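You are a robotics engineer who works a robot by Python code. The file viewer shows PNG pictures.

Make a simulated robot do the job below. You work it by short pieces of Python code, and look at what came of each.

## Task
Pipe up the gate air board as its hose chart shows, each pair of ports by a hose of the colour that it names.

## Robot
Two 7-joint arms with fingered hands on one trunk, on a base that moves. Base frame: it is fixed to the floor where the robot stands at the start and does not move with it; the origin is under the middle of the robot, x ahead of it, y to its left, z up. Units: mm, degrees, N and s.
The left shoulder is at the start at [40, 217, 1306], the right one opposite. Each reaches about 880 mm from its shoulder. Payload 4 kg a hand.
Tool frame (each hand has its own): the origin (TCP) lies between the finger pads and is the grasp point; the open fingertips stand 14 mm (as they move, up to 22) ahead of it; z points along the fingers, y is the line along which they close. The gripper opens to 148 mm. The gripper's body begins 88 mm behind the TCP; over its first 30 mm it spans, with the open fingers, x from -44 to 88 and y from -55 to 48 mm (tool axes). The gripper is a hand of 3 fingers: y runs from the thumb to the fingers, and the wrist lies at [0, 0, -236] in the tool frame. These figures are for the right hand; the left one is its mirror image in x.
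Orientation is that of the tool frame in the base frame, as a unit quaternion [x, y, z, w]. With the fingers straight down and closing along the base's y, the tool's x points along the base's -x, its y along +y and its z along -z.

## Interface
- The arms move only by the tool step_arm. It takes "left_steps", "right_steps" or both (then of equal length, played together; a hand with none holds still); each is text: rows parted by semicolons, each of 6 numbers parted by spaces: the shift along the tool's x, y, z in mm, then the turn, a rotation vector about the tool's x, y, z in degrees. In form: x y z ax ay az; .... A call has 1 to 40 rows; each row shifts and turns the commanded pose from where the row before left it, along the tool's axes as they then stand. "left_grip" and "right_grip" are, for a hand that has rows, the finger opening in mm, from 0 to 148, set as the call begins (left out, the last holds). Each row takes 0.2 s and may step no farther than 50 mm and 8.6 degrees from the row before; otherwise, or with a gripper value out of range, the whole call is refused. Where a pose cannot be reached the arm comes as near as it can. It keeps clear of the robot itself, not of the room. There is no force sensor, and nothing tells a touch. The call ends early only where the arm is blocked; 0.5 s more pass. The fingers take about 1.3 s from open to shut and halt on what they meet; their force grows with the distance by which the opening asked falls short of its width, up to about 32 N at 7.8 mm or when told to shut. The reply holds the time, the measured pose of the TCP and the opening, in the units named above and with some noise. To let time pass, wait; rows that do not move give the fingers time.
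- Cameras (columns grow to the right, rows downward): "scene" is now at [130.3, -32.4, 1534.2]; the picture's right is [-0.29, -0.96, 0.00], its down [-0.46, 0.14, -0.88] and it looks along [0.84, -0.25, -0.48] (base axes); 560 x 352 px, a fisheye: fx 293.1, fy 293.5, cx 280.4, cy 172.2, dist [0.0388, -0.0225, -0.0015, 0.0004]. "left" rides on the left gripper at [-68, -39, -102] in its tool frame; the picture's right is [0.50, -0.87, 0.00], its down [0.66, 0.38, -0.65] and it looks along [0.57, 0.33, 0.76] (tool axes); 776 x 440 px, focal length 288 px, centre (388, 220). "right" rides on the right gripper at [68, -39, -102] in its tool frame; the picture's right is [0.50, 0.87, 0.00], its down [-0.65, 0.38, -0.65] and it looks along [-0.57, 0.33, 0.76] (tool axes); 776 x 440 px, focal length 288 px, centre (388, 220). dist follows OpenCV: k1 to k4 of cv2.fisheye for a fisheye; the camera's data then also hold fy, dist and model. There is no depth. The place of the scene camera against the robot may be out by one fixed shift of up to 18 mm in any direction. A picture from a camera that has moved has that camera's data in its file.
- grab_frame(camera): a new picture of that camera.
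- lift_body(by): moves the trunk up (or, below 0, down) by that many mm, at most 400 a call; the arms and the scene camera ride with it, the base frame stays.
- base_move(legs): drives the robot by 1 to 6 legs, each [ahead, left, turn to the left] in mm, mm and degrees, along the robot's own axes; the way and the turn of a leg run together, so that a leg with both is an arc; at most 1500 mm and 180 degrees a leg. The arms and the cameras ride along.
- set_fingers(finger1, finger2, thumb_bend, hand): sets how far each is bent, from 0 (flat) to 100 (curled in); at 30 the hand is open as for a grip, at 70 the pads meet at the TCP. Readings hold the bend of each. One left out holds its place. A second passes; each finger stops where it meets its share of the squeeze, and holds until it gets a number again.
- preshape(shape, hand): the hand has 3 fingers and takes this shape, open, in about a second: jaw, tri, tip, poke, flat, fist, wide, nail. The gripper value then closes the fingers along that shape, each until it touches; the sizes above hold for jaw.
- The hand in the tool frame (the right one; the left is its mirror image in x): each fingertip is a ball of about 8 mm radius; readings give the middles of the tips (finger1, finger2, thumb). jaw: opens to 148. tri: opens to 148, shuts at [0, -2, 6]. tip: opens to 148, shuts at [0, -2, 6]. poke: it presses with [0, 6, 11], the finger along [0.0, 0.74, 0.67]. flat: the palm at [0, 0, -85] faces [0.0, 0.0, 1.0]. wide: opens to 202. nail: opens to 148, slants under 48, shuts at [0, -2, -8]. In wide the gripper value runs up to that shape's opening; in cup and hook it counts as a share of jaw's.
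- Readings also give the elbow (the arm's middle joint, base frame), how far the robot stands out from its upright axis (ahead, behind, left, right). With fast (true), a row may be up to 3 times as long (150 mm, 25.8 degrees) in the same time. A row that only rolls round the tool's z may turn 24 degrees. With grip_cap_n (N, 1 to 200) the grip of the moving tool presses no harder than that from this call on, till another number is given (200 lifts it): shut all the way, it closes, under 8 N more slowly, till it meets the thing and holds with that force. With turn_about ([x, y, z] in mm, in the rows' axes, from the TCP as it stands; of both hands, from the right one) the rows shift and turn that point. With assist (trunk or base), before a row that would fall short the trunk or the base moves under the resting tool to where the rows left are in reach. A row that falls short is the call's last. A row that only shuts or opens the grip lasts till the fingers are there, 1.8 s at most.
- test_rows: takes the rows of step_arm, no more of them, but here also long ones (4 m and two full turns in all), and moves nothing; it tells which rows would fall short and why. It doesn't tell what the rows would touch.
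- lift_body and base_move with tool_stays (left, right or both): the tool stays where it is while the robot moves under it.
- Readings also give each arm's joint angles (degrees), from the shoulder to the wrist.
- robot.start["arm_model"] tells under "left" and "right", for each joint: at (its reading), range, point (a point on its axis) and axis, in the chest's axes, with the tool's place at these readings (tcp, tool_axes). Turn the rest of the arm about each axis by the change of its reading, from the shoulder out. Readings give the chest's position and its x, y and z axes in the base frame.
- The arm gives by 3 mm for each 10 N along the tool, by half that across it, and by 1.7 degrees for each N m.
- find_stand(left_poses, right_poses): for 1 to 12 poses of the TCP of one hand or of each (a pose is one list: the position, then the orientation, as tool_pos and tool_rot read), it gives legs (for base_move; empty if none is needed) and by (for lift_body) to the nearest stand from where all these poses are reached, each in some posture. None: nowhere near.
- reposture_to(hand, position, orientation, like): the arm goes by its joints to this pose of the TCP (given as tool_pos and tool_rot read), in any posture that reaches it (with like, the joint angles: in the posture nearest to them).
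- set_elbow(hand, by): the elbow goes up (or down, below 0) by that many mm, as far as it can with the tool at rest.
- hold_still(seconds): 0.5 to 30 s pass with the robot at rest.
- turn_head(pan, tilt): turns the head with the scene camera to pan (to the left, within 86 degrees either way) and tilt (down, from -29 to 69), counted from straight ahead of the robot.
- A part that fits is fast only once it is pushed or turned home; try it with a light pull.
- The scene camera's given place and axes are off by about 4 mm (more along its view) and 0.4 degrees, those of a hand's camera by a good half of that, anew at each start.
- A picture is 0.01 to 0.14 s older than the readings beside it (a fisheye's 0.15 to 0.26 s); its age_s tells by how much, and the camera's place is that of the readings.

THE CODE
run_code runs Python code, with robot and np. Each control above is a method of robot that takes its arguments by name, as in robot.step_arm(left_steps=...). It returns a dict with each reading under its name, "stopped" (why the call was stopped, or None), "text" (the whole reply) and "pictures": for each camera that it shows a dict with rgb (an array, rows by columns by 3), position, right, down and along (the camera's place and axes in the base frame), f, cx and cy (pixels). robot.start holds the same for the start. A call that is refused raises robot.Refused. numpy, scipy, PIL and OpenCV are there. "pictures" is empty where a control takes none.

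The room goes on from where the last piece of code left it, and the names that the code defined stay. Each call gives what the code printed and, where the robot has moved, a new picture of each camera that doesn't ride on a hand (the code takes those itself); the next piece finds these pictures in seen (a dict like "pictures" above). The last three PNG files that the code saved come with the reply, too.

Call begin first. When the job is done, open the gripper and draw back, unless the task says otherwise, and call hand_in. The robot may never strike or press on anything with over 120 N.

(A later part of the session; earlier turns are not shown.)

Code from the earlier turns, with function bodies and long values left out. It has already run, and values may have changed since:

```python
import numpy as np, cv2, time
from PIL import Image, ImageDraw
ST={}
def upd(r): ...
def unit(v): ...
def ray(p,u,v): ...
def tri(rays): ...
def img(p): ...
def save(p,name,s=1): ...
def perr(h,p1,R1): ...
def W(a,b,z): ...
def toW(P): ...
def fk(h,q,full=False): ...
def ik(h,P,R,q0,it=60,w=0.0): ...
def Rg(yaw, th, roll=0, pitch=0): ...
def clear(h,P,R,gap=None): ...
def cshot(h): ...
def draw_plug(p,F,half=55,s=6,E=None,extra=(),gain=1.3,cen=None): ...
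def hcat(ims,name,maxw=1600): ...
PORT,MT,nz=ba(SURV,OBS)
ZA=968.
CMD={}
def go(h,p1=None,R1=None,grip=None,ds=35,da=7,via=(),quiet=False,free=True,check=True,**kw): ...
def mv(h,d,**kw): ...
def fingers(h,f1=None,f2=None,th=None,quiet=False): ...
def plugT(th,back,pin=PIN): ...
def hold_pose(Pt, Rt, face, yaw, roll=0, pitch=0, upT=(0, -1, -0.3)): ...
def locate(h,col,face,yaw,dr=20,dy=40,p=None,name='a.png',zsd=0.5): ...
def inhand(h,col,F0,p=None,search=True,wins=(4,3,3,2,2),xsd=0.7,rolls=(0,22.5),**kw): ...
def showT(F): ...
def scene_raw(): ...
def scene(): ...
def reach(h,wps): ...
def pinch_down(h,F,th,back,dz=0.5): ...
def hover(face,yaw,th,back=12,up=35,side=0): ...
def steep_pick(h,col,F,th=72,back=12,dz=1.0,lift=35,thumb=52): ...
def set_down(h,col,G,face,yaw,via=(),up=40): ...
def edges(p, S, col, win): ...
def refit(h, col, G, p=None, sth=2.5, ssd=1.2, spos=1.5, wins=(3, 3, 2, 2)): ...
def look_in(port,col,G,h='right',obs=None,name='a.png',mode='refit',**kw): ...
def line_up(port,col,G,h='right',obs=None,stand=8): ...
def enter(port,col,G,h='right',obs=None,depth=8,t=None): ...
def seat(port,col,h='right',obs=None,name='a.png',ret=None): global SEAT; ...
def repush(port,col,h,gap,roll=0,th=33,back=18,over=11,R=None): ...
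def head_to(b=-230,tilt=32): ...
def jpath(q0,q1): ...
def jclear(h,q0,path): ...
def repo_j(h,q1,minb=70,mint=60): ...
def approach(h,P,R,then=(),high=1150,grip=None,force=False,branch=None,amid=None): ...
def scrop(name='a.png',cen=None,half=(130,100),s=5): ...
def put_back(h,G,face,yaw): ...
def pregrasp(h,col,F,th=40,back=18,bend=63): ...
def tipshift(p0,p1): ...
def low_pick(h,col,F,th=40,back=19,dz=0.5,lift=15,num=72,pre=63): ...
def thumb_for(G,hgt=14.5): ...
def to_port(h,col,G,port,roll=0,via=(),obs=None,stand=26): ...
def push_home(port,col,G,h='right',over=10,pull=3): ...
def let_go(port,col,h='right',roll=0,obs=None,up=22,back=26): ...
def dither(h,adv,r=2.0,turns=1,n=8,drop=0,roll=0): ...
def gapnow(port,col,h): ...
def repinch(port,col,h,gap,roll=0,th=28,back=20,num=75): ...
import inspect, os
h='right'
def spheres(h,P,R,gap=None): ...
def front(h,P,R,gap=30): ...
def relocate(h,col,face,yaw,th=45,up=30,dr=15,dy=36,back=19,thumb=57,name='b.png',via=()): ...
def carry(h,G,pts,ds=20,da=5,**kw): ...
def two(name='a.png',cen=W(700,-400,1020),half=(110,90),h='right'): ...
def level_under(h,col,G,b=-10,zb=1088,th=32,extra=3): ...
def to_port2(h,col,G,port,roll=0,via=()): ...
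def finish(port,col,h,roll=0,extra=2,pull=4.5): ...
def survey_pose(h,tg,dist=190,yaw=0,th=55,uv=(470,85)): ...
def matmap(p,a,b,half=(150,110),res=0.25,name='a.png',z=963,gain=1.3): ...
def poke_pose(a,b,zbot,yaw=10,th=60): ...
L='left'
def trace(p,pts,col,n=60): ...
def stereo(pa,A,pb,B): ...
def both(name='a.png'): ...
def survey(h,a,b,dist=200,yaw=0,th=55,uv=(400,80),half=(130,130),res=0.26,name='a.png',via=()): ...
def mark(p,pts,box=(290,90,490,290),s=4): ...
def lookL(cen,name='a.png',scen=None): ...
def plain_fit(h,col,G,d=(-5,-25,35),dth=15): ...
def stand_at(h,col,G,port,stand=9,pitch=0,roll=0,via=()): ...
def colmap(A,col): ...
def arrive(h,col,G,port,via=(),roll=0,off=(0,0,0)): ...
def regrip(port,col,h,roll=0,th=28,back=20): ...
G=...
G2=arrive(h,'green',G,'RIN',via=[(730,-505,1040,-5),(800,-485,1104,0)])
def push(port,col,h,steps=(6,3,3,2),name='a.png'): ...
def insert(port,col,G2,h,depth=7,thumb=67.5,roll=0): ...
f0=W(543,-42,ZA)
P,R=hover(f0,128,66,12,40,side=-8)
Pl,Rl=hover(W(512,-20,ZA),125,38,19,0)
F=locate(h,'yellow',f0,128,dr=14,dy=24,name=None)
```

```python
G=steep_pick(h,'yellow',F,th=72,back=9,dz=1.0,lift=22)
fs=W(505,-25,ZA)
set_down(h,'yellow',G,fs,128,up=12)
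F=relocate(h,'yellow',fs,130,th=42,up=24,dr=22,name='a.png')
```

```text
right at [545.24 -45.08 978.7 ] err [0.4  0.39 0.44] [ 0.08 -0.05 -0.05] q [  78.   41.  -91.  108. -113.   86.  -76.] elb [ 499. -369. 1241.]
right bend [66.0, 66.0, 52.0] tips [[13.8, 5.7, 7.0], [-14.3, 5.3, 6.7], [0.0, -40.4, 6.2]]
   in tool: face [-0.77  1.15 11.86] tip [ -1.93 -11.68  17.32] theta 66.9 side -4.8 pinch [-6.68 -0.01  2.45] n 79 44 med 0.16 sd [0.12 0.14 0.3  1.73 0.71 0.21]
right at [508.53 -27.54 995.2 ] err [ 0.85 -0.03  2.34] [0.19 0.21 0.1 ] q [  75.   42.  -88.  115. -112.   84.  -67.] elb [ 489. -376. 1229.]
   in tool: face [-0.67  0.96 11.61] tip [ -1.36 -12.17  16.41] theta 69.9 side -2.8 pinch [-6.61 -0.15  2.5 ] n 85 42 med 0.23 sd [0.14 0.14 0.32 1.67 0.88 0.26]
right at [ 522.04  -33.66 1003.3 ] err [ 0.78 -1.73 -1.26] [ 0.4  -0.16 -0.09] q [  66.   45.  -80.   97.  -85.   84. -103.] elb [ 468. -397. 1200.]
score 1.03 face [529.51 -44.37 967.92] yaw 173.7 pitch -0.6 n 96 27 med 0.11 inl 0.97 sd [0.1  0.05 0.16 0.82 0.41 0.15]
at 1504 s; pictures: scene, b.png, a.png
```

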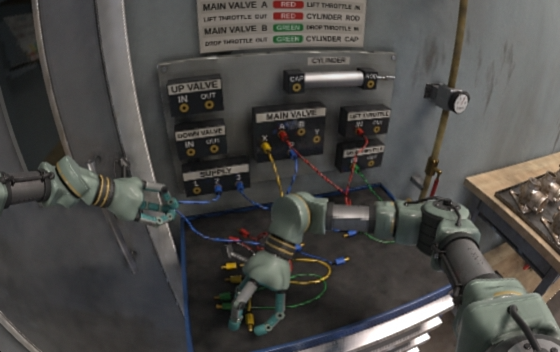

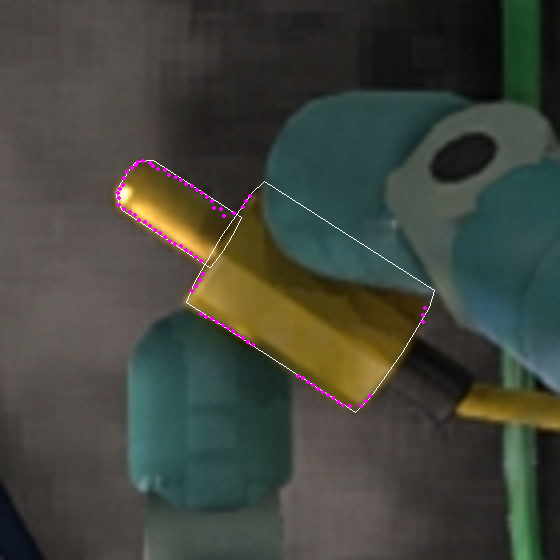

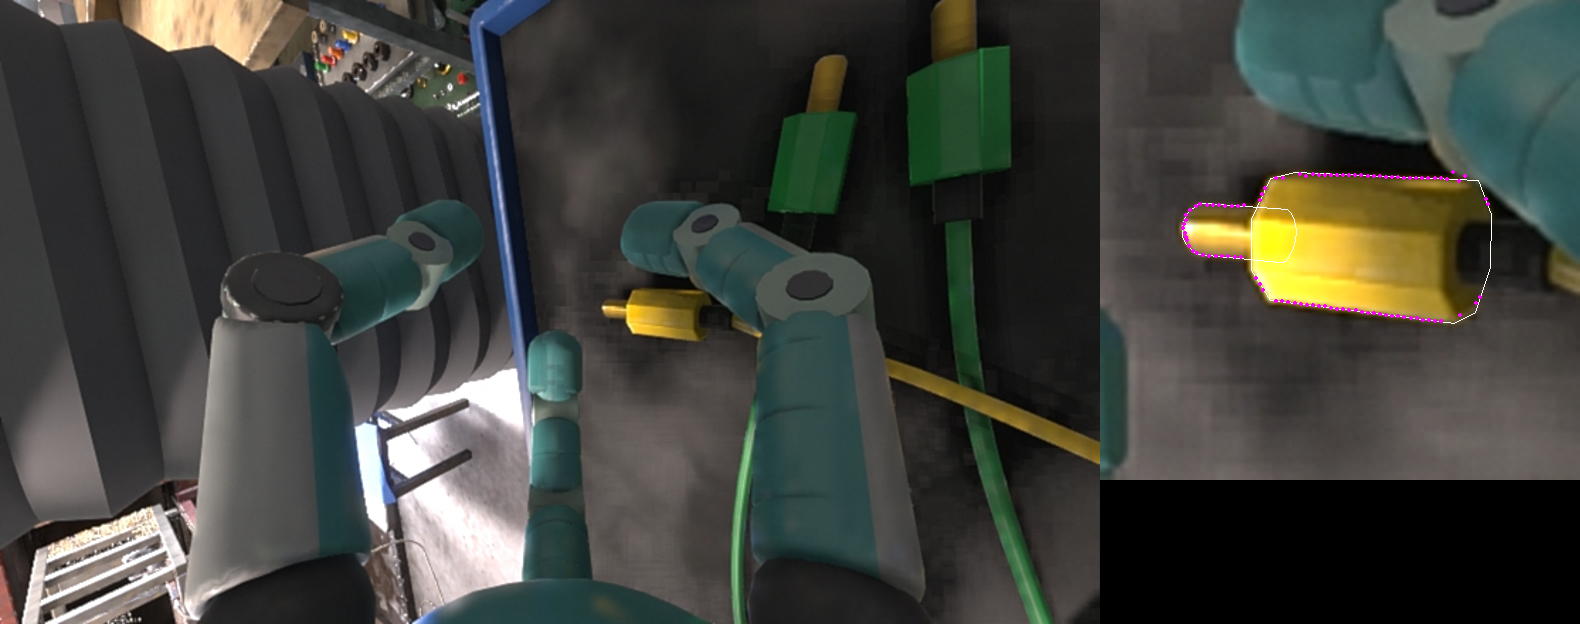

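```python
Pl,Rl=hover(F['P'],174,52,19,0)
P3,R3=hold_pose(*plugT(50,18,np.array([0,5,9.])),PORT['UOUT'],0,0)
wps=[(Pl+[0,0,25],Rl),(Pl,Rl),(W(580,-60,1100),Rg(130,50)),(W(620,-50,1200),Rg(70,45)),(W(700,-40,1300),Rg(20,45)),(P3,Rg(0,45))]
print(reach(h,wps)[:300])
q=np.array(ST['right_joint angles'])
for P,R in wps:
    for t in range(3): q,e=ik(h,P,R,q)
    print(q.round(),round(e,1),toW(fk(h,q,True)[2][3]).round())
```

```text
every row is in reach
right fingertips at the last pose, as now bent (base frame): [[815.0, 116.0, 1319.0], [804.0, 168.0, 1319.0], [844.0, 150.0, 1355.0]]
[  83.   26.  -99.   77.  -96.  114. -154.] 0.0 [ 531. -283. 1257.]
[  80.   26. -100.   75.  -97.  112. -154.] 0.0 [ 529. -278. 1242.]
[  81.   44.  -80.   89.  -89.  101. -107.] 0.1 [ 493. -385. 1264.]
[  83.   56.  -67.  117. -107.   72.  -19.] 0.0 [ 450. -449. 1286.]
[ 105.   39.  -78.  112. -143.  102.   31.] 0.2 [ 497. -361. 1386.]
[ 109.   22.  -85.   74. -147.  101.   29.] 0.0 [ 520. -260. 1418.]
at 1504 s; pictures: scene
```

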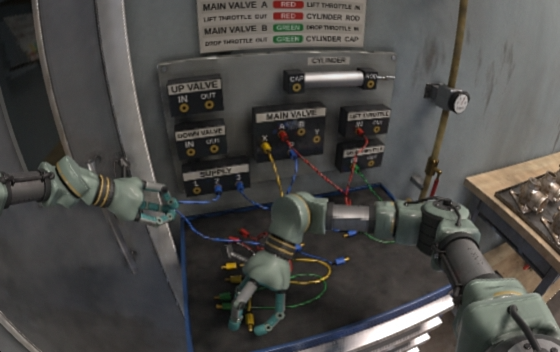

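```python
mv(h,(0,0,15),quiet=True)
F=relocate(h,'yellow',F['P'],174,th=52,up=26,dr=8,dy=12,name='a.png')
G=low_pick(h,'yellow',F,th=51,dz=0.3,back=19.5)
```

```text
right at [ 542.32  -36.87 1003.9 ] err [-1.58  0.97 -1.91] [-0.21  0.06  0.01] q [  83.   26.  -99.   78.  -96.  113. -152.] elb [ 530. -282. 1258.]
score 1.55 face [529.84 -42.93 967.89] yaw 173.2 pitch -0.1 n 91 33 med 0.07 inl 0.93 sd [0.1  0.1  0.16 1.27 0.44 0.29]
score 1.53 face [529.99 -43.39 967.8 ] yaw 173.6 pitch -0.6 n 81 35 med 0.11 inl 0.96 sd [0.09 0.14 0.23 1.55 0.4  0.3 ]
right at [545.77 -44.99 980.4 ] err [0.59 0.45 0.69] [-0.02 -0.05  0.09] q [  81.   26. -100.   75.  -96.  112. -154.] elb [ 529. -281. 1245.]
right bend [64.0, 69.0, 56.0] tips [[16.2, 4.9, 9.7], [-10.6, 2.3, 6.7], [0.7, -34.5, 5.8]]
   in tool: face [ 3.44 -8.59 21.53] tip [  4.32 -18.85  31.02] theta 47.2 side 3.6 pinch [-17.58  -0.28   1.41] n 79 31 med 0.15 sd [0.18 0.23 0.38 1.67 0.66 0.22]
at 1516 s; pictures: scene, a.png, b.png
```

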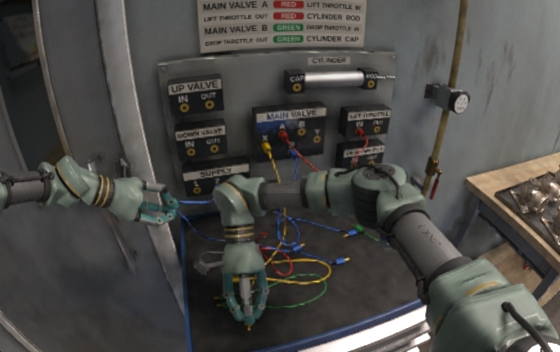

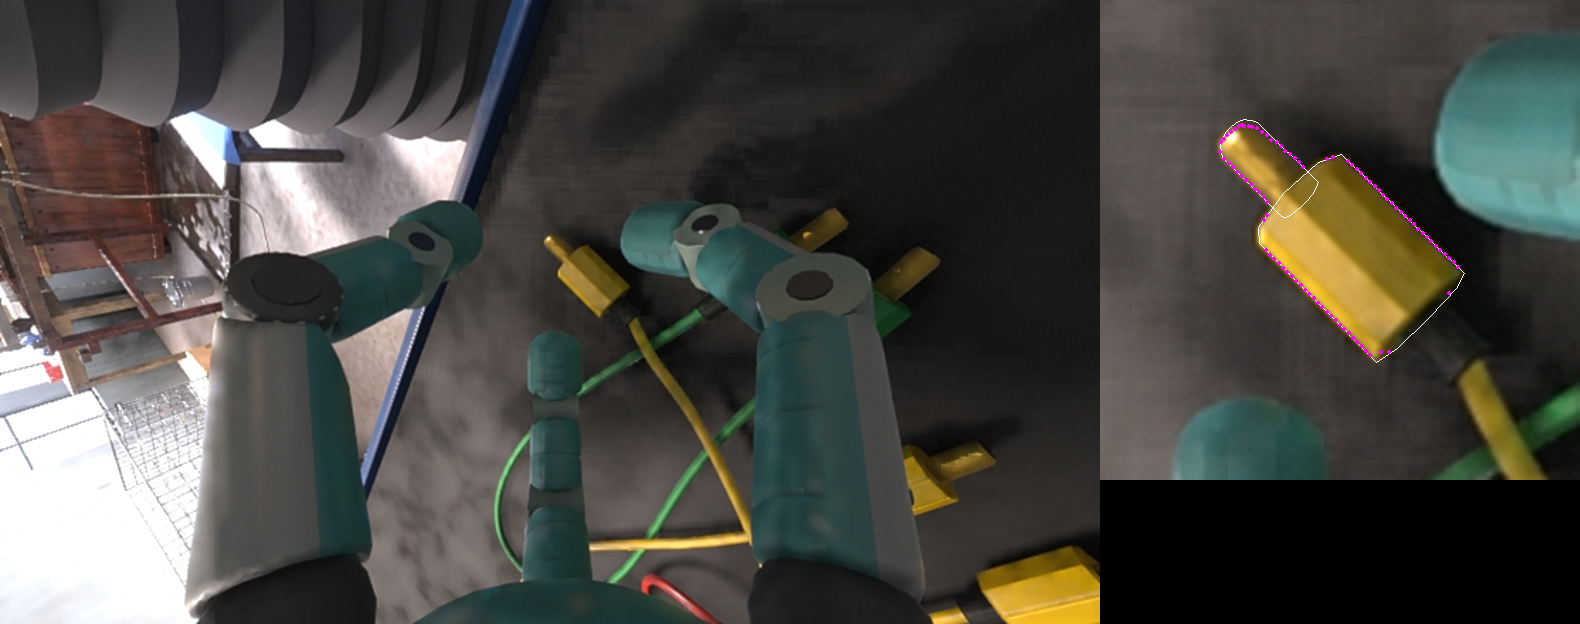

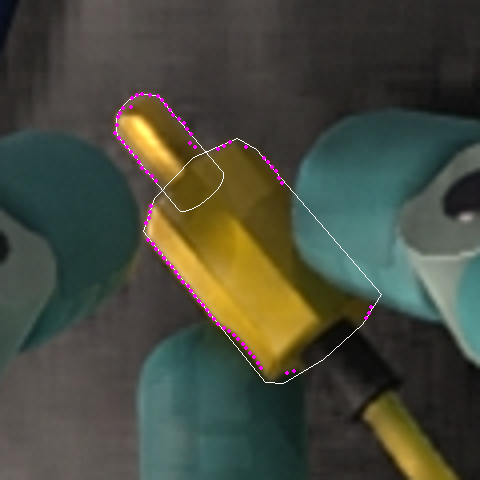

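```python
carry(h,G,[(560,-55,1040,165),(600,-60,1130,120),(640,-50,1220,70)],ds=15)
G2=arrive(h,'yellow',G,'UOUT',via=[(720,-40,1300,20)])
```

```text
right at [ 630.01  -70.76 1229.6 ] err [-1.14 -1.52 -0.44] [0.29 0.12 0.04] q [ 92.  57. -74. 110. -95.  76. -30.] elb [ 445. -451. 1320.]
right at [ 787.17  -33.53 1334.6 ] err [-0.27 -0.66 -0.36] [-0.06 -0.19 -0.11] q [ 113.   28.  -88.   86. -141.  101.   34.] elb [ 506. -294. 1435.]
   in tool: face [  3.63 -12.65  16.09] tip [  4.45 -25.88  20.59] theta 71.2 side 3.4 pinch [-17.86   0.36   2.7 ] n 57 24 med 0.11 sd [0.2  0.34 0.4  1.66 1.01 0.27]
[[16.2, 4.9, 9.7], [-10.0, 1.9, 5.9], [-0.4, -22.9, 5.1]]
!! check
at 1528 s; pictures: scene, a.png
```

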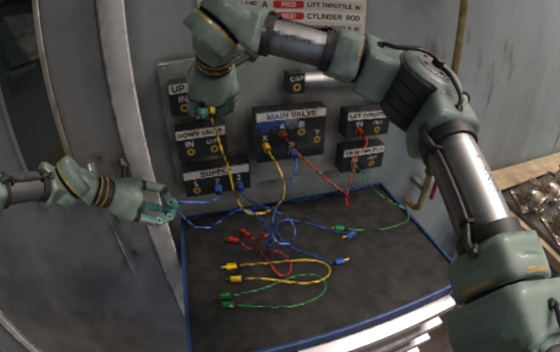

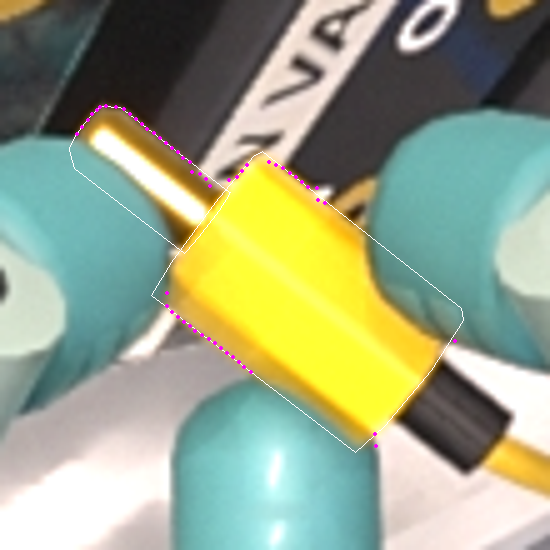

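```python
mv(h,(-10,0,0),quiet=True)
fingers(h,th=68)
upd(robot.hold_still(seconds=0.5))
tips=np.array(ST[h+'_fingertips']); mid=(tips[0]+tips[1])/2
p,G1=inhand(h,'yellow',plugT(50,17.5,mid+[0,2,1.5]),dp=3.75,dx=0,dth=15,dsd=5); showT(G1)
hcat([draw_plug(p,G1,55,5,G1['E'][0],gain=1.0),mark(p,[],box=(335,125,445,235),s=5)],'a.png')
```

```text
right bend [70.0, 71.0, 68.0] tips [[8.3, 0.7, 6.3], [-3.2, 3.0, 4.0], [0.6, -11.4, 6.7]]
   no fit
Traceback (most recent call last):
  File "code221", line 6, in <module>
    hcat([draw_plug(p,G1,55,5,G1['E'][0],gain=1.0),mark(p,[],box=(335,125,445,235),s=5)],'a.png')
                              ~~^^^^^
TypeError: 'NoneType' object is not subscriptable
at 1537 s; pictures: scene
```

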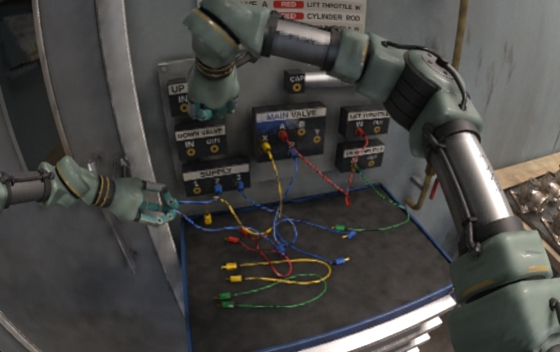

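```python
fingers(h,58,58,57,quiet=True)
go(h,W(640,-250,1300),Rg(30,50))
scrop('a.png',W(780,-60,1030),half=(80,60),s=8)
q=cshot(L); save(q,'b.png',1.8)
```

```text
right at [ 640.36 -250.2  1298.8 ] err [ 0.36 -0.2  -1.2 ] [ 0.07  0.04 -0.13] q [ 112.   74.  -79.  118. -116.   94.   -1.] elb [ 351. -525. 1358.]
at 1542 s; pictures: scene, a.png, b.png
```

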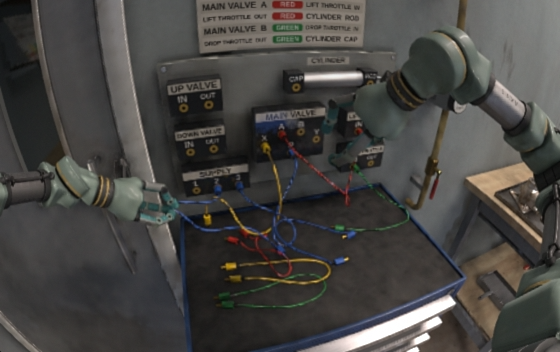

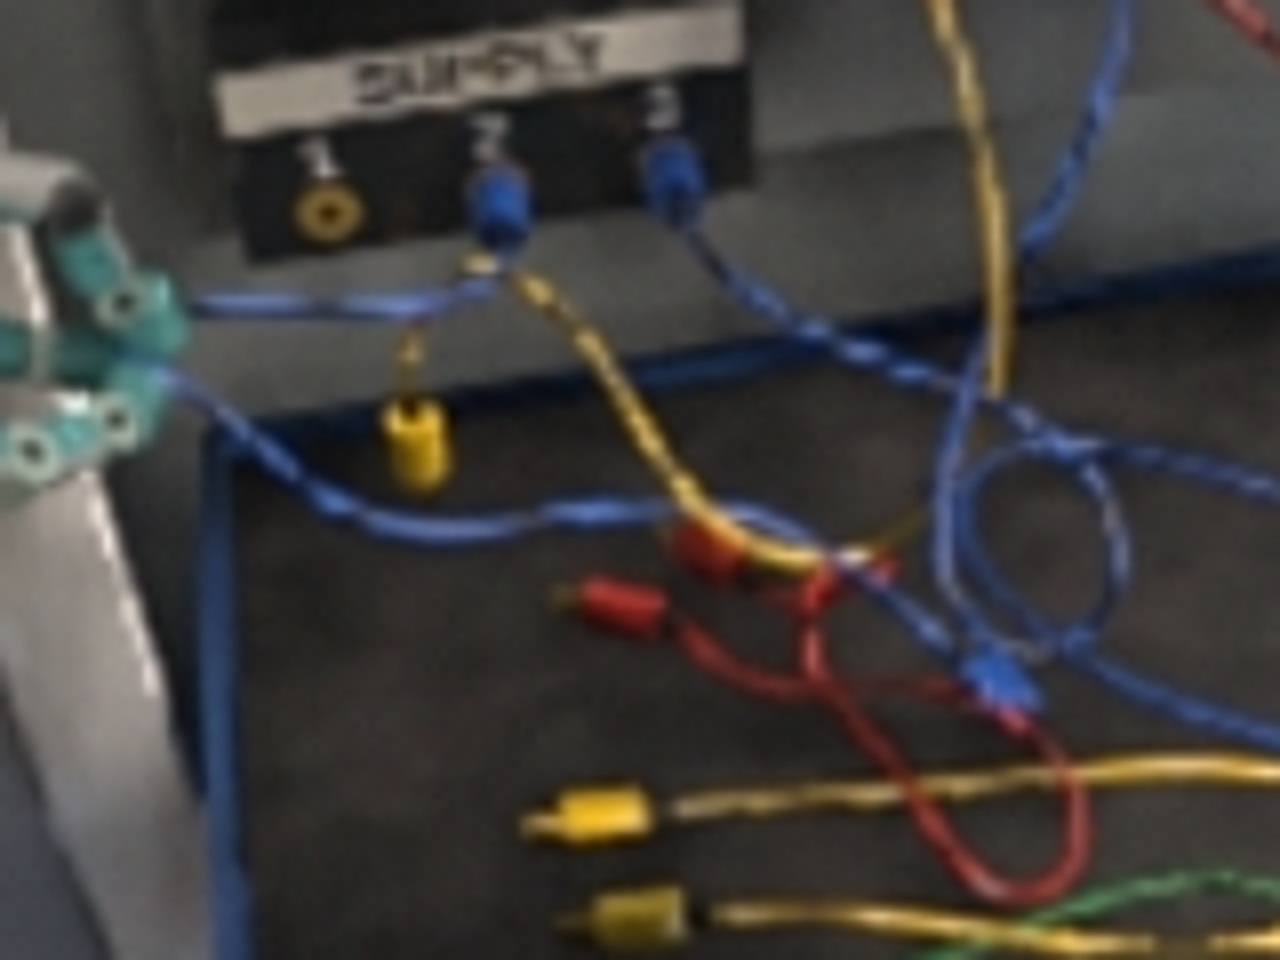

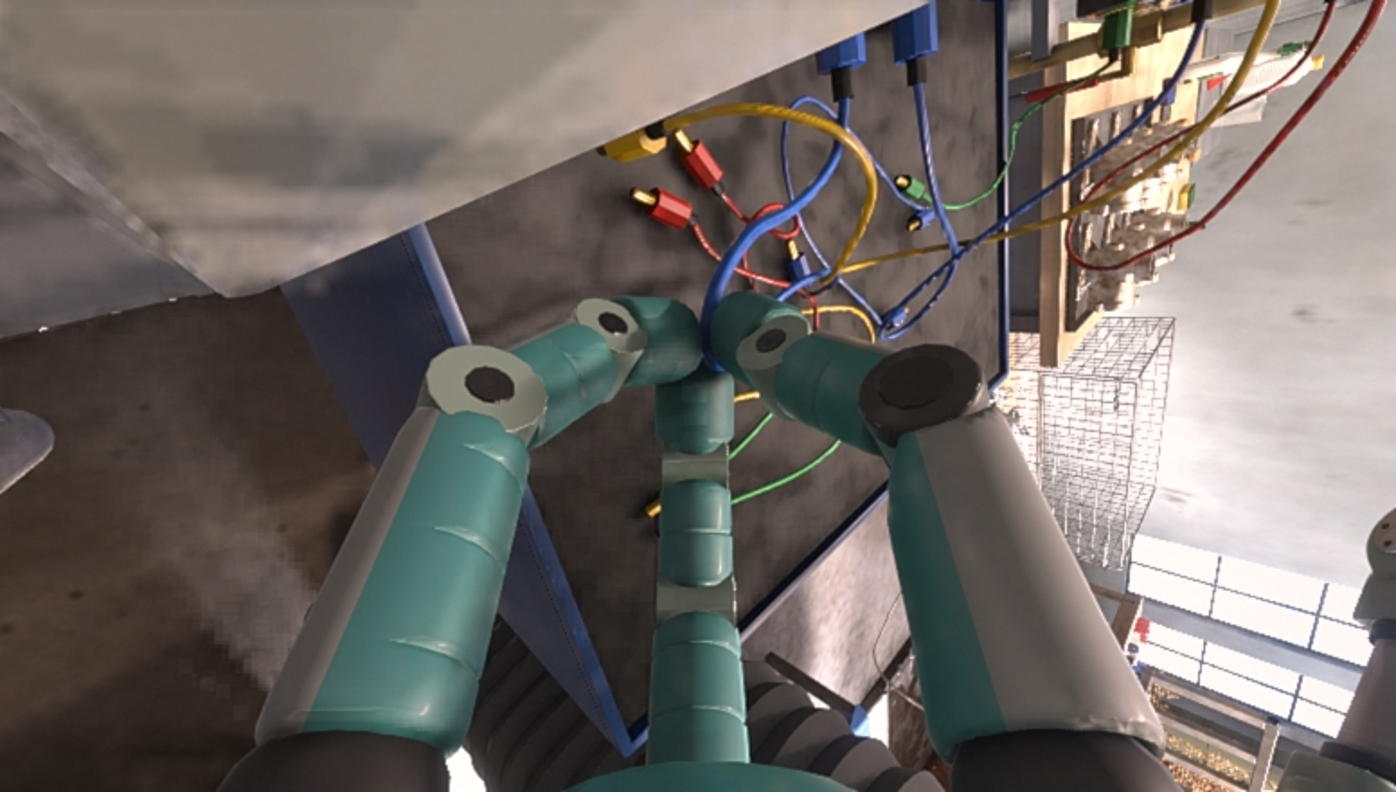

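```python
def view(h,tg,dist,yaw,th,uv=(430,90),via=()):
    P,R=survey_pose(h,tg,dist,yaw,th,uv); go(h,P,R,via=via,ds=25,da=6); return cshot(h)
tg=W(775,-60,1065)
for yw,th in((50,35),(20,50)):
    P,R=survey_pose(h,tg,210,yw,th,(430,90)); print(toW(P),clear(h,P,R,50),reach(h,[(P,R)])[:80])
va=view(h,tg,210,50,35); vb=view(h,tg,210,20,50)
hcat([img(va).crop((280,0,600,260)).resize((800,650),Image.BICUBIC),img(vb).crop((280,0,600,260)).resize((800,650),Image.BICUBIC)],'a.png')
```

```text
[ 705.77  -95.23 1132.93] {'board': 109.4, 'table': 147.5} every row is in reach
right fingertips at the last pose, as now bent (base frame
[ 716.24  -49.05 1149.11] {'board': 94.9, 'table': 165.4} every row is in reach
right fingertips at the last pose, as now bent (base frame
right at [ 705.41  -94.39 1132.8 ] err [-0.36  0.84 -0.13] [ 0.13  0.09 -0.15] q [  81.   62.  -84.  115. -124.   43.   11.] elb [ 421. -478. 1272.]
right at [ 716.08  -49.74 1149.6 ] err [-0.16 -0.69  0.49] [-0.15  0.08 -0.24] q [  94.   41.  -89.  114. -149.   89.   41.] elb [ 500. -375. 1320.]
at 1547 s; pictures: scene, a.png
```

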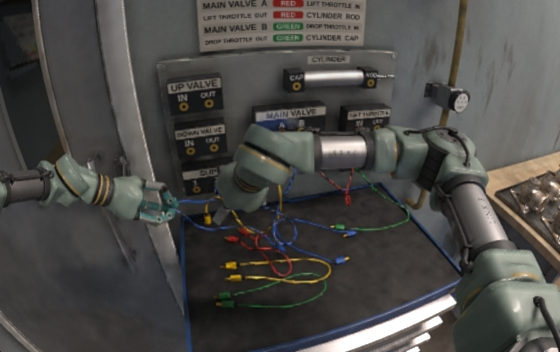

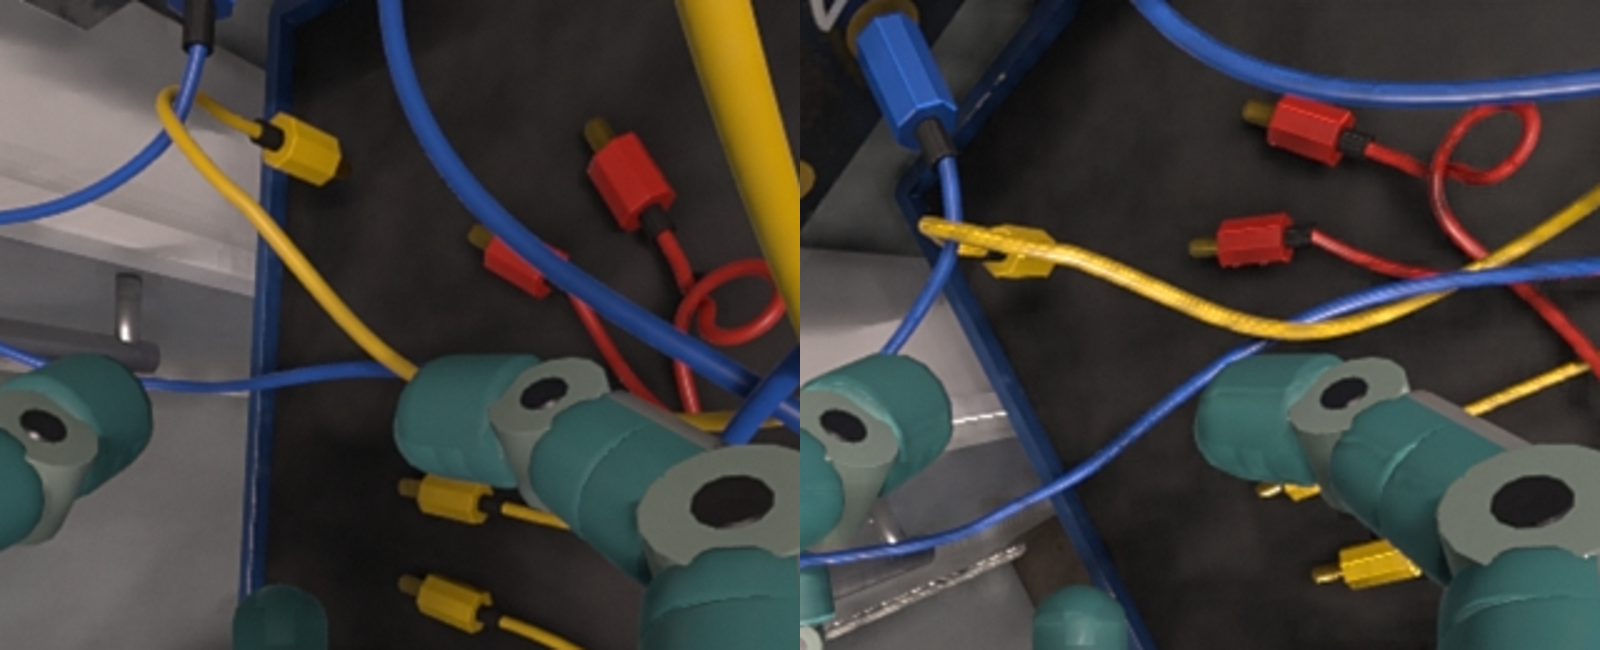

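```python
Aa=np.array([(165,100),(185,145),(240,200),(300,270),(360,335),(410,375)])/2.5+[280,0]
Bb=(np.array([(925,226),(980,236),(1060,253),(1140,283),(1220,315),(1295,331),(1380,320),(1460,280)])-[800,0])/2.5+[280,0]
print(stereo(va,Aa,vb,Bb))
print(toW(tri([ray(va,300/2.5+280,150/2.5),ray(vb,(1022-800)/2.5+280,252/2.5)])[0]))
```

```text
[[ 803.38  -17.19 1104.85    0.06]
 [ 786.76  -34.8  1111.22    0.  ]
 [ 773.97  -47.15 1103.77    0.12]
 [ 759.53  -56.47 1091.62    0.01]
 [ 746.01  -64.22 1076.47    0.13]
 [ 737.16  -71.98 1064.46    0.13]]
[ 816.51    3.24 1033.14]
at 1547 s; pictures: none, as the robot has not moved
```

```python
Aa=np.array([(145,383),(210,386),(270,380),(340,372),(400,370)])/2.5+[280,0]
Bb=(np.array([(850,555),(960,532),(1060,485),(1160,410),(1250,347),(1350,300),(1460,278)])-[800,0])/2.5+[280,0]
print(stereo(va,Aa,vb,Bb))
H=W(760,-56,1092)
x=W(0.84*0.85,0.54*0.85,0.53); x=unit(x); z=unit(np.cross(x,W(0.54,-0.84,0))); z=z if z[2]<0 else -z
R=np.stack([x,np.cross(z,x),z],1); print(toW(R.T))
P=H+20*z+R[:,1]*4
print(spheres(h,P,R,36).round()); print(clear(h,P,R,36),reach(h,[(P-50*z,R),(P,R),(P+[0,0,150],R)])[:200])
```

```text
[[ 734.77   26.36 1078.45    0.02]
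 [ 735.55   18.19 1056.51    0.04]
 [ 736.55  -19.06 1063.31    0.  ]
 [ 740.41  -32.77 1046.25    0.01]
 [ 739.76  -60.43 1052.99    0.03]]
[[ 0.71  0.46  0.53]
 [ 0.54 -0.84  0.  ]
 [ 0.45  0.29 -0.85]]
[[ 797.  -53. 1082.    8.]
 [ 804.  -57. 1100.   10.]
 [ 800.  -61. 1115.    9.]
 [ 797.  -66. 1130.   10.]
 [ 780.  -72. 1146.    9.]
 [ 763.  -79. 1163.   11.]
 [ 765.  -73. 1058.    8.]
 [ 754.  -89. 1063.   10.]
 [ 745.  -97. 1074.    9.]
 [ 737. -105. 1085.   10.]
 [ 729. -105. 1108.    9.]
 [ 721. -106. 1132.   11.]
 [ 760.  -30. 1070.    8.]
 [ 746.  -22. 1081.   10.]
 [ 737.  -23. 1095.    9.]
 [ 728.  -24. 1108.   10.]
 [ 721.  -37. 1127.    9.]
 [ 715.  -49. 1147.   11.]
 [ 720.  -87. 1173.   48.]
 [ 700.  -99. 1211.   35.]
 [ 666. -121. 1275.   60.]
 [ 752.  -17. 1205.   20.]]
{'board': 35.4, 'table': 89.5} every row is in reach
right fingertips at the last pose, as now bent (base frame): [[794.0, 119.0, 1234.0], [761.0, 86.0, 1205.0], [743.0, 138.0, 1220.0]]
at 1547 s; pictures: scene
```

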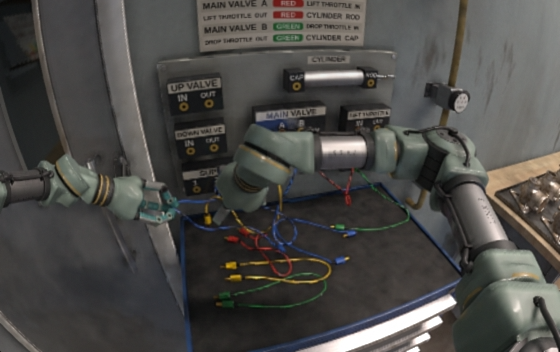

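```python
fingers(h,60,60,60,quiet=True)
go(h,P-52*z,R,via=[(W(700,-70,1170),Rg(70,60))],ds=15,da=6)
ims=[mark(cshot(h),[H],s=3)]
go(h,P,R,ds=8)
ims.append(mark(cshot(h),[H],s=3))
hcat(ims,'a.png')
```

```text
right at [ 746.94  -69.17 1118.3 ] err [-0.96 -0.64 -0.84] [0.14 0.19 0.03] q [  98.   42.  -99.   99. -124.   70.  -70.] elb [ 494. -377. 1339.]
right at [ 770.56  -54.78 1075.3 ] err [-0.52 -1.14  0.26] [-0.04 -0.07 -0.06] q [  93.   38.  -99.   93. -126.   65.  -70.] elb [ 509. -354. 1312.]
at 1556 s; pictures: scene, a.png
```

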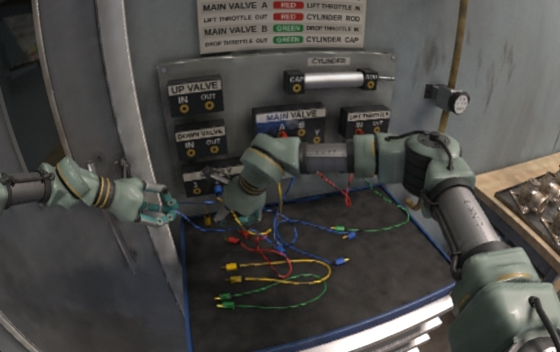

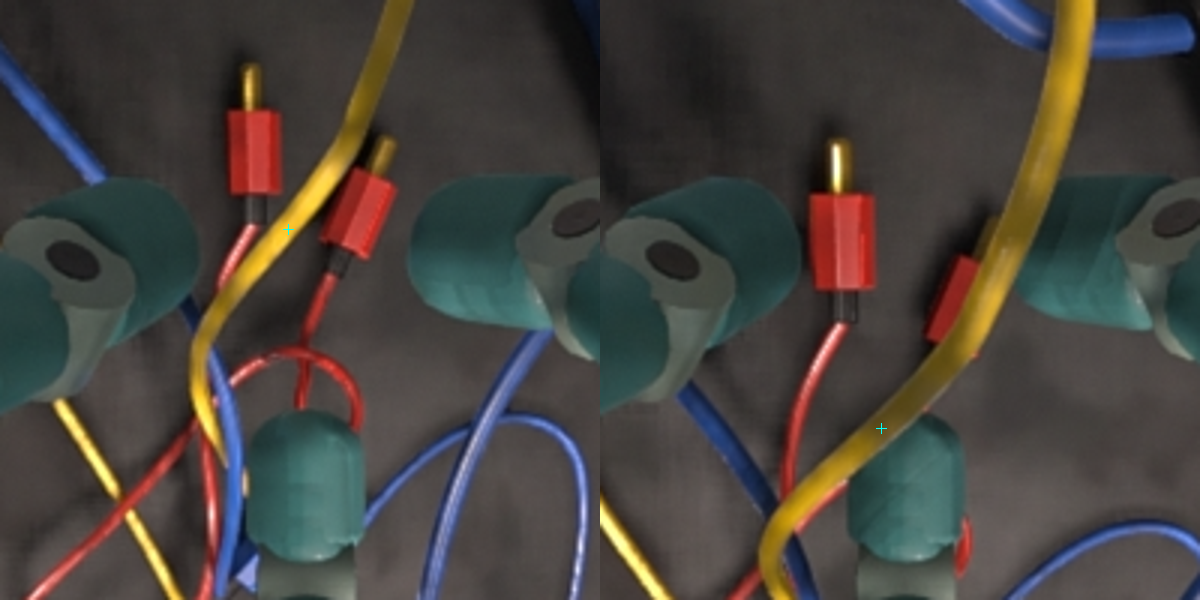

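```python
fingers(h,71,71,71)
go(h,P+W(-10,0,80),R,ds=8)
go(h,P+W(-30,0,160),R,ds=8)
q=cshot(L); 
scrop('b.png',W(760,-80,1080),half=(90,70),s=5); hcat([Image.open('b.png').copy(),img(q).crop((300,0,776,300)).resize((1110,700),Image.BICUBIC)],'a.png'); os.remove('b.png')
```

```text
right bend [70.0, 70.0, 69.0] tips [[7.7, 3.8, 5.2], [-7.9, 5.2, 4.8], [-0.2, -6.5, 5.5]]
right at [ 761.1   -54.96 1154.5 ] err [ 0.03 -1.33 -0.54] [-0.02 -0.17 -0.07] q [ 101.   39.  -98.   95. -121.   73.  -73.] elb [ 501. -362. 1361.]
right at [ 742.02  -53.76 1235.3 ] err [ 0.94 -0.13  0.26] [ 0.04 -0.08  0.12] q [ 110.   39.  -96.   96. -116.   81.  -77.] elb [ 490. -362. 1406.]
at 1564 s; pictures: scene, a.png
```

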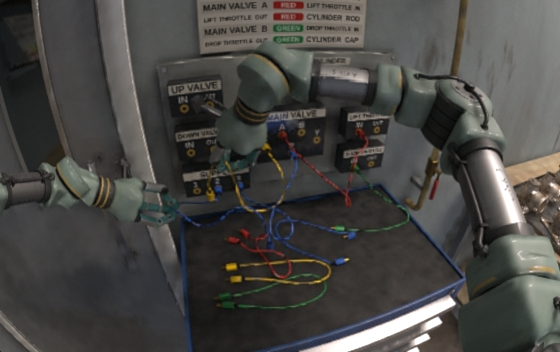

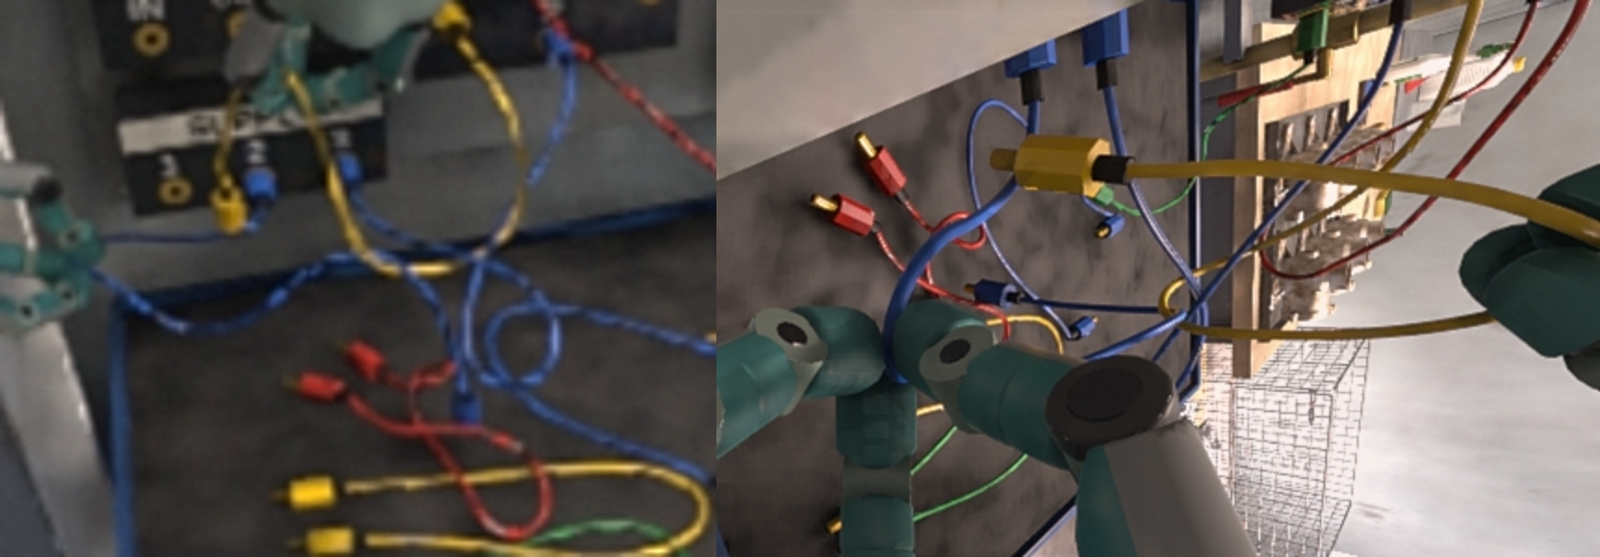

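```python
go(h,W(700,-130,1250),R,ds=8)
go(L,W(725,35,1100),Rg(-55,60),ds=8,da=5)
fingers(L,45,45,45)
go(L,W(690,70,1170),Rg(-50,55),ds=10,da=5)
qa=cshot(L)
go(L,W(650,20,1130),Rg(-30,40),ds=12,da=5)
qb=cshot(L)
hcat([img(qa),img(qb)],'a.png')
```

```text
right at [ 699.43 -129.73 1250.2 ] err [-0.57  0.27  0.2 ] [ 0.04 -0.08  0.12] q [ 114.   52.  -96.  107. -114.   84.  -80.] elb [ 446. -434. 1403.]
left at [ 723.85   35.06 1101.2 ] err [-1.15  0.06  1.2 ] [ 0.2  -0.36 -0.08] q [ 118.   -3. -146.   73.  -20.   33.  -50.] elb [ 436.  242. 1450.]
left bend [46.0, 45.0, 45.0] tips [[-45.6, 26.0, 5.2], [46.2, 27.2, 6.7], [-0.1, -54.3, 6.2]]
left at [ 689.28   67.99 1169.1 ] err [-0.72 -2.01 -0.9 ] [ 0.03 -0.02 -0.31] q [ 127.    9. -141.   90.  -33.   26.  -32.] elb [ 391.  310. 1503.]
left at [ 649.96   20.59 1130.1 ] err [-0.04  0.59  0.1 ] [-0.26 -0.34  0.03] q [  99.   20. -105.  115. -155.   62.   61.] elb [ 430.  376. 1353.]
at 1580 s; pictures: scene, a.png
```

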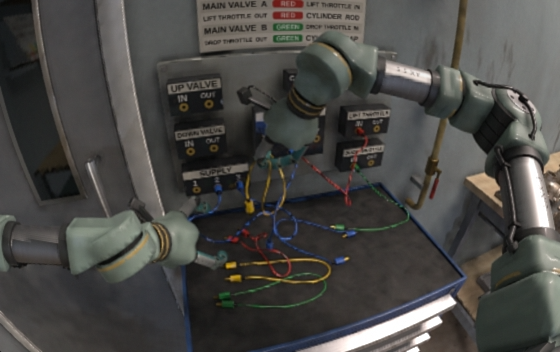

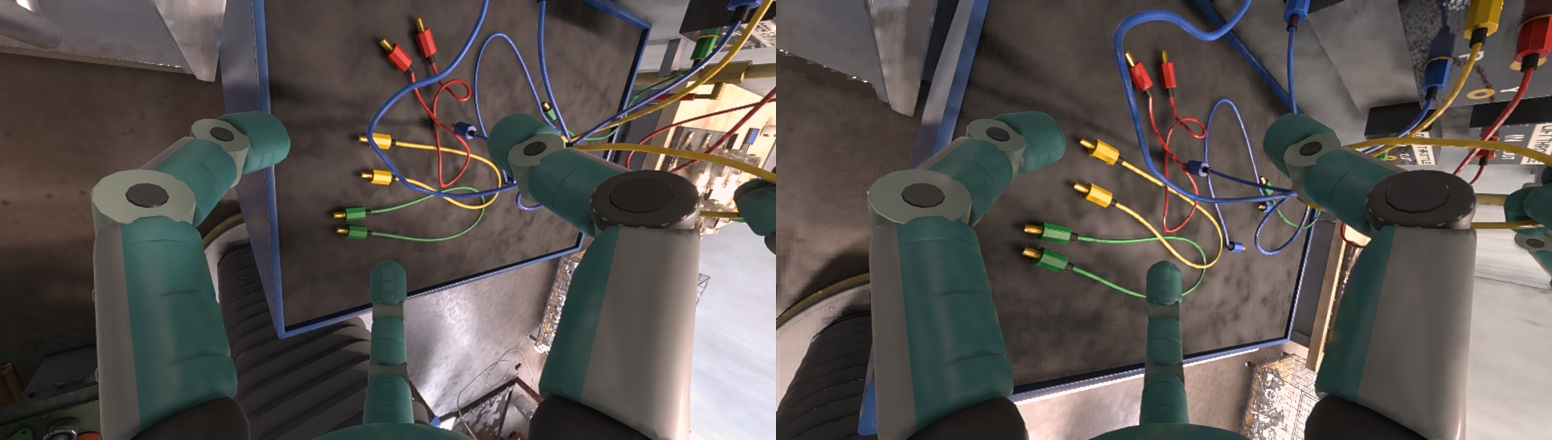

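```python
Aa=[(455,68),(420,85),(385,105),(371,135),(385,165),(420,188),(460,195),(500,188)]
Bb=np.array([(1250,0),(1235,28),(1205,35),(1175,18),(1145,15),(1120,35),(1125,80),(1137,130),(1150,170),(1185,196),(1230,202),(1290,195)])-[776,0]
print(stereo(qa,Aa,qb,Bb))
print('plug',toW(tri([ray(qa,464,130),ray(qb,1196-776,167)])[0]))
scrop('a.png',W(740,-100,1080),half=(70,55),s=8)
```

```text
[[ 759.07   -8.2  1108.66    0.2 ]
 [ 746.29   17.4  1106.91    0.07]
 [ 732.56   42.23 1108.05    0.03]
 [ 715.19   52.82 1112.23    0.01]
 [ 696.12   38.08 1105.45    0.  ]
 [ 695.8    52.96 1165.53    0.03]
 [ 667.33  -43.84 1094.91    0.05]
 [ 675.4   -74.1  1110.03    0.11]]
plug [ 717.94 -127.87 1000.43]
at 1580 s; pictures: a.png
```

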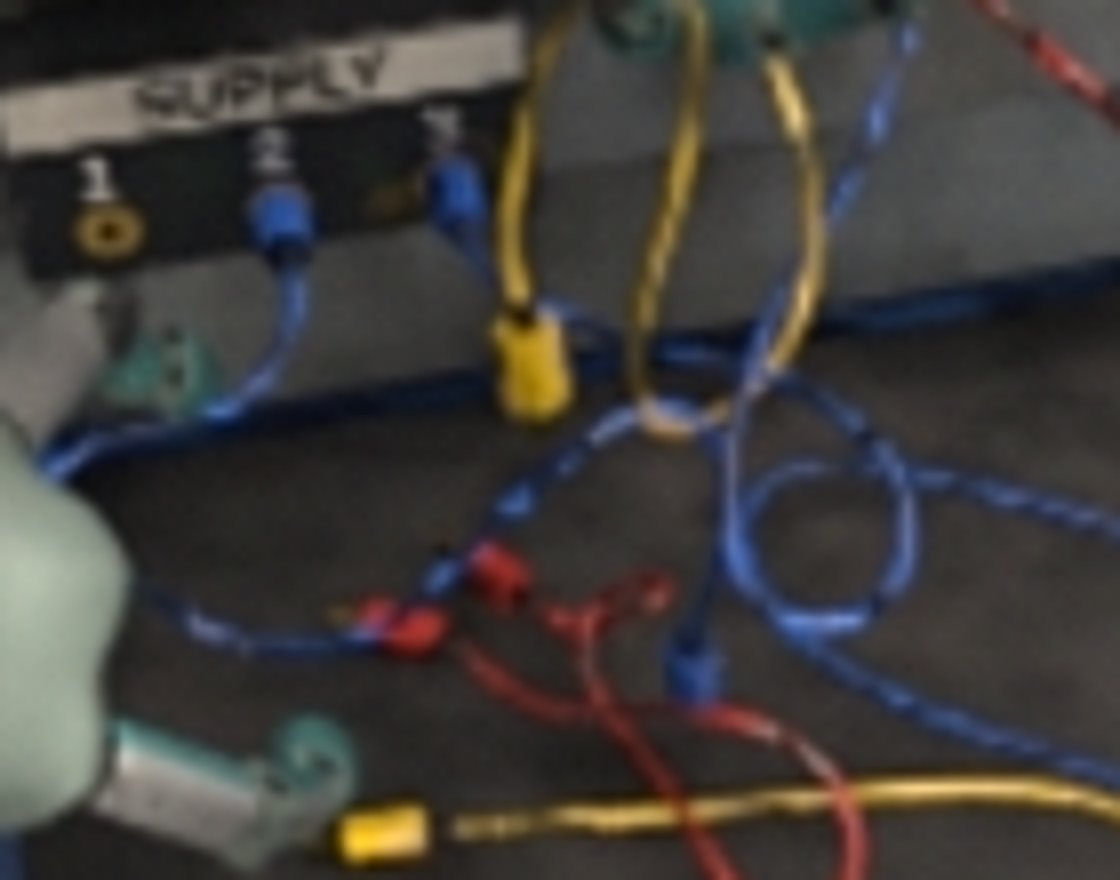

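```python
H=W(668,-42,1095); Rl=Rg(-8,62); z=Rl[:,2]
fingers(L,57,57,57,quiet=True)
P=H+22*z+Rl[:,1]*4
print(reach(L,[(W(630,0,1170),Rg(-20,55)),(P-55*z,Rl),(P,Rl),(W(640,20,1250),Rg(-30,62)),(W(540,-20,1150),Rg(-60,62))])[:200])
go(L,P-55*z,Rl,via=[(W(630,0,1170),Rg(-20,55))],ds=12,da=5)
ims=[mark(cshot(L),[H],s=3)]
go(L,P,Rl,ds=8)
ims.append(mark(cshot(L),[H],s=3)); hcat(ims,'a.png')
```

```text
every row is in reach
left fingertips at the last pose, as now bent (base frame): [[545.0, 125.0, 1136.0], [501.0, 84.0, 1136.0], [553.0, 71.0, 1160.0]]
left at [ 648.26  -39.22 1121.9 ] err [-0.9   0.13 -0.36] [ 0.35 -0.16 -0.13] q [ 106.   -2. -105.   92. -126.   80.   58.] elb [ 452.  239. 1400.]
left at [ 673.74  -43.46 1072.4 ] err [-0.99 -0.51 -1.3 ] [-0.16  0.09  0.06] q [ 100.   -4. -108.   84. -128.   76.   57.] elb [ 463.  225. 1361.]
at 1588 s; pictures: scene, a.png
```

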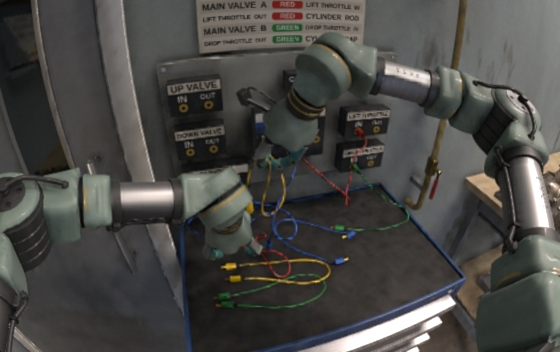

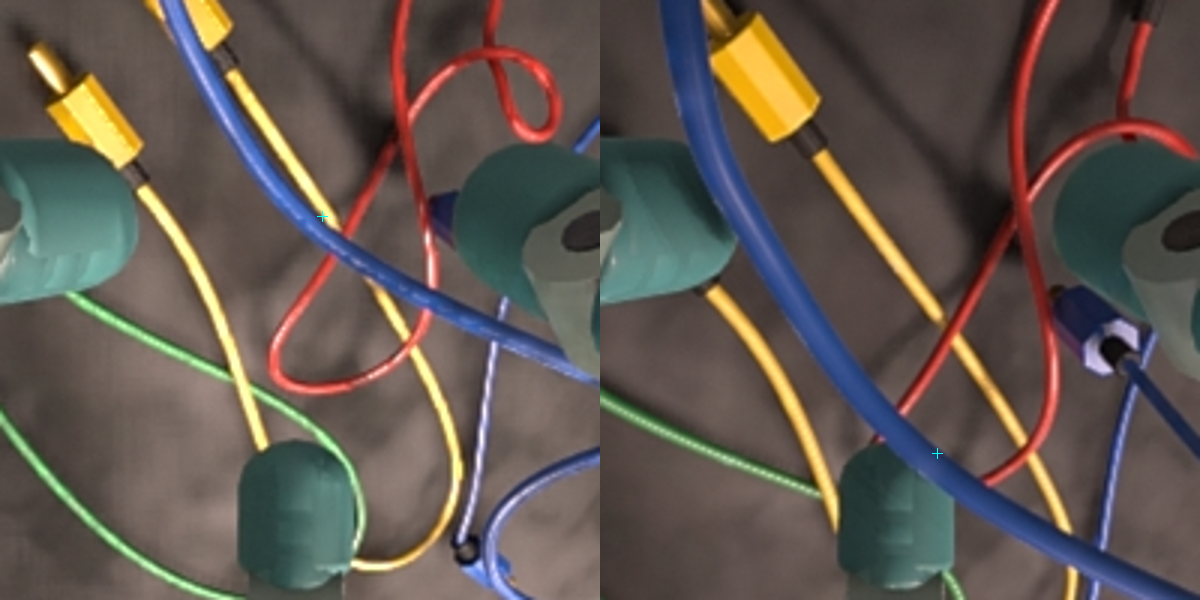

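```python
fingers(L,71,71,71)
go(h,W(670,-190,1215),R,ds=8)
go(L,W(680,10,1200),Rg(-20,62),ds=8,da=4)
scrop('b.png',W(720,-100,1080),half=(80,65),s=5); ims=[Image.open('b.png').copy()]
go(L,W(680,25,1290),Rg(-25,62),ds=6,da=4)
scrop('b.png',W(720,-100,1080),half=(80,65),s=5); ims.append(Image.open('b.png').copy()); os.remove('b.png'); hcat(ims,'a.png')
```

```text
left bend [70.0, 70.0, 70.0] tips [[-7.7, 4.4, 5.2], [8.7, 5.0, 5.7], [-0.4, -6.5, 6.3]]
right at [ 669.77 -191.01 1216.6 ] err [-0.23 -1.01  1.6 ] [ 0.04 -0.08  0.12] q [ 114.   63.  -99.  115. -115.   82.  -82.] elb [ 403. -485. 1376.]
left at [ 680.66    9.79 1198.8 ] err [ 0.66 -0.21 -1.2 ] [0.17 0.16 0.19] q [ 111.    7. -100.   87. -113.   78.   32.] elb [ 437.  291. 1428.]
left at [ 679.31   24.21 1289.  ] err [-0.69 -0.79 -1.  ] [-0.1   0.21 -0.08] q [ 118.    9.  -96.   81. -104.   83.   15.] elb [ 416.  302. 1473.]
at 1601 s; pictures: scene, a.png
```

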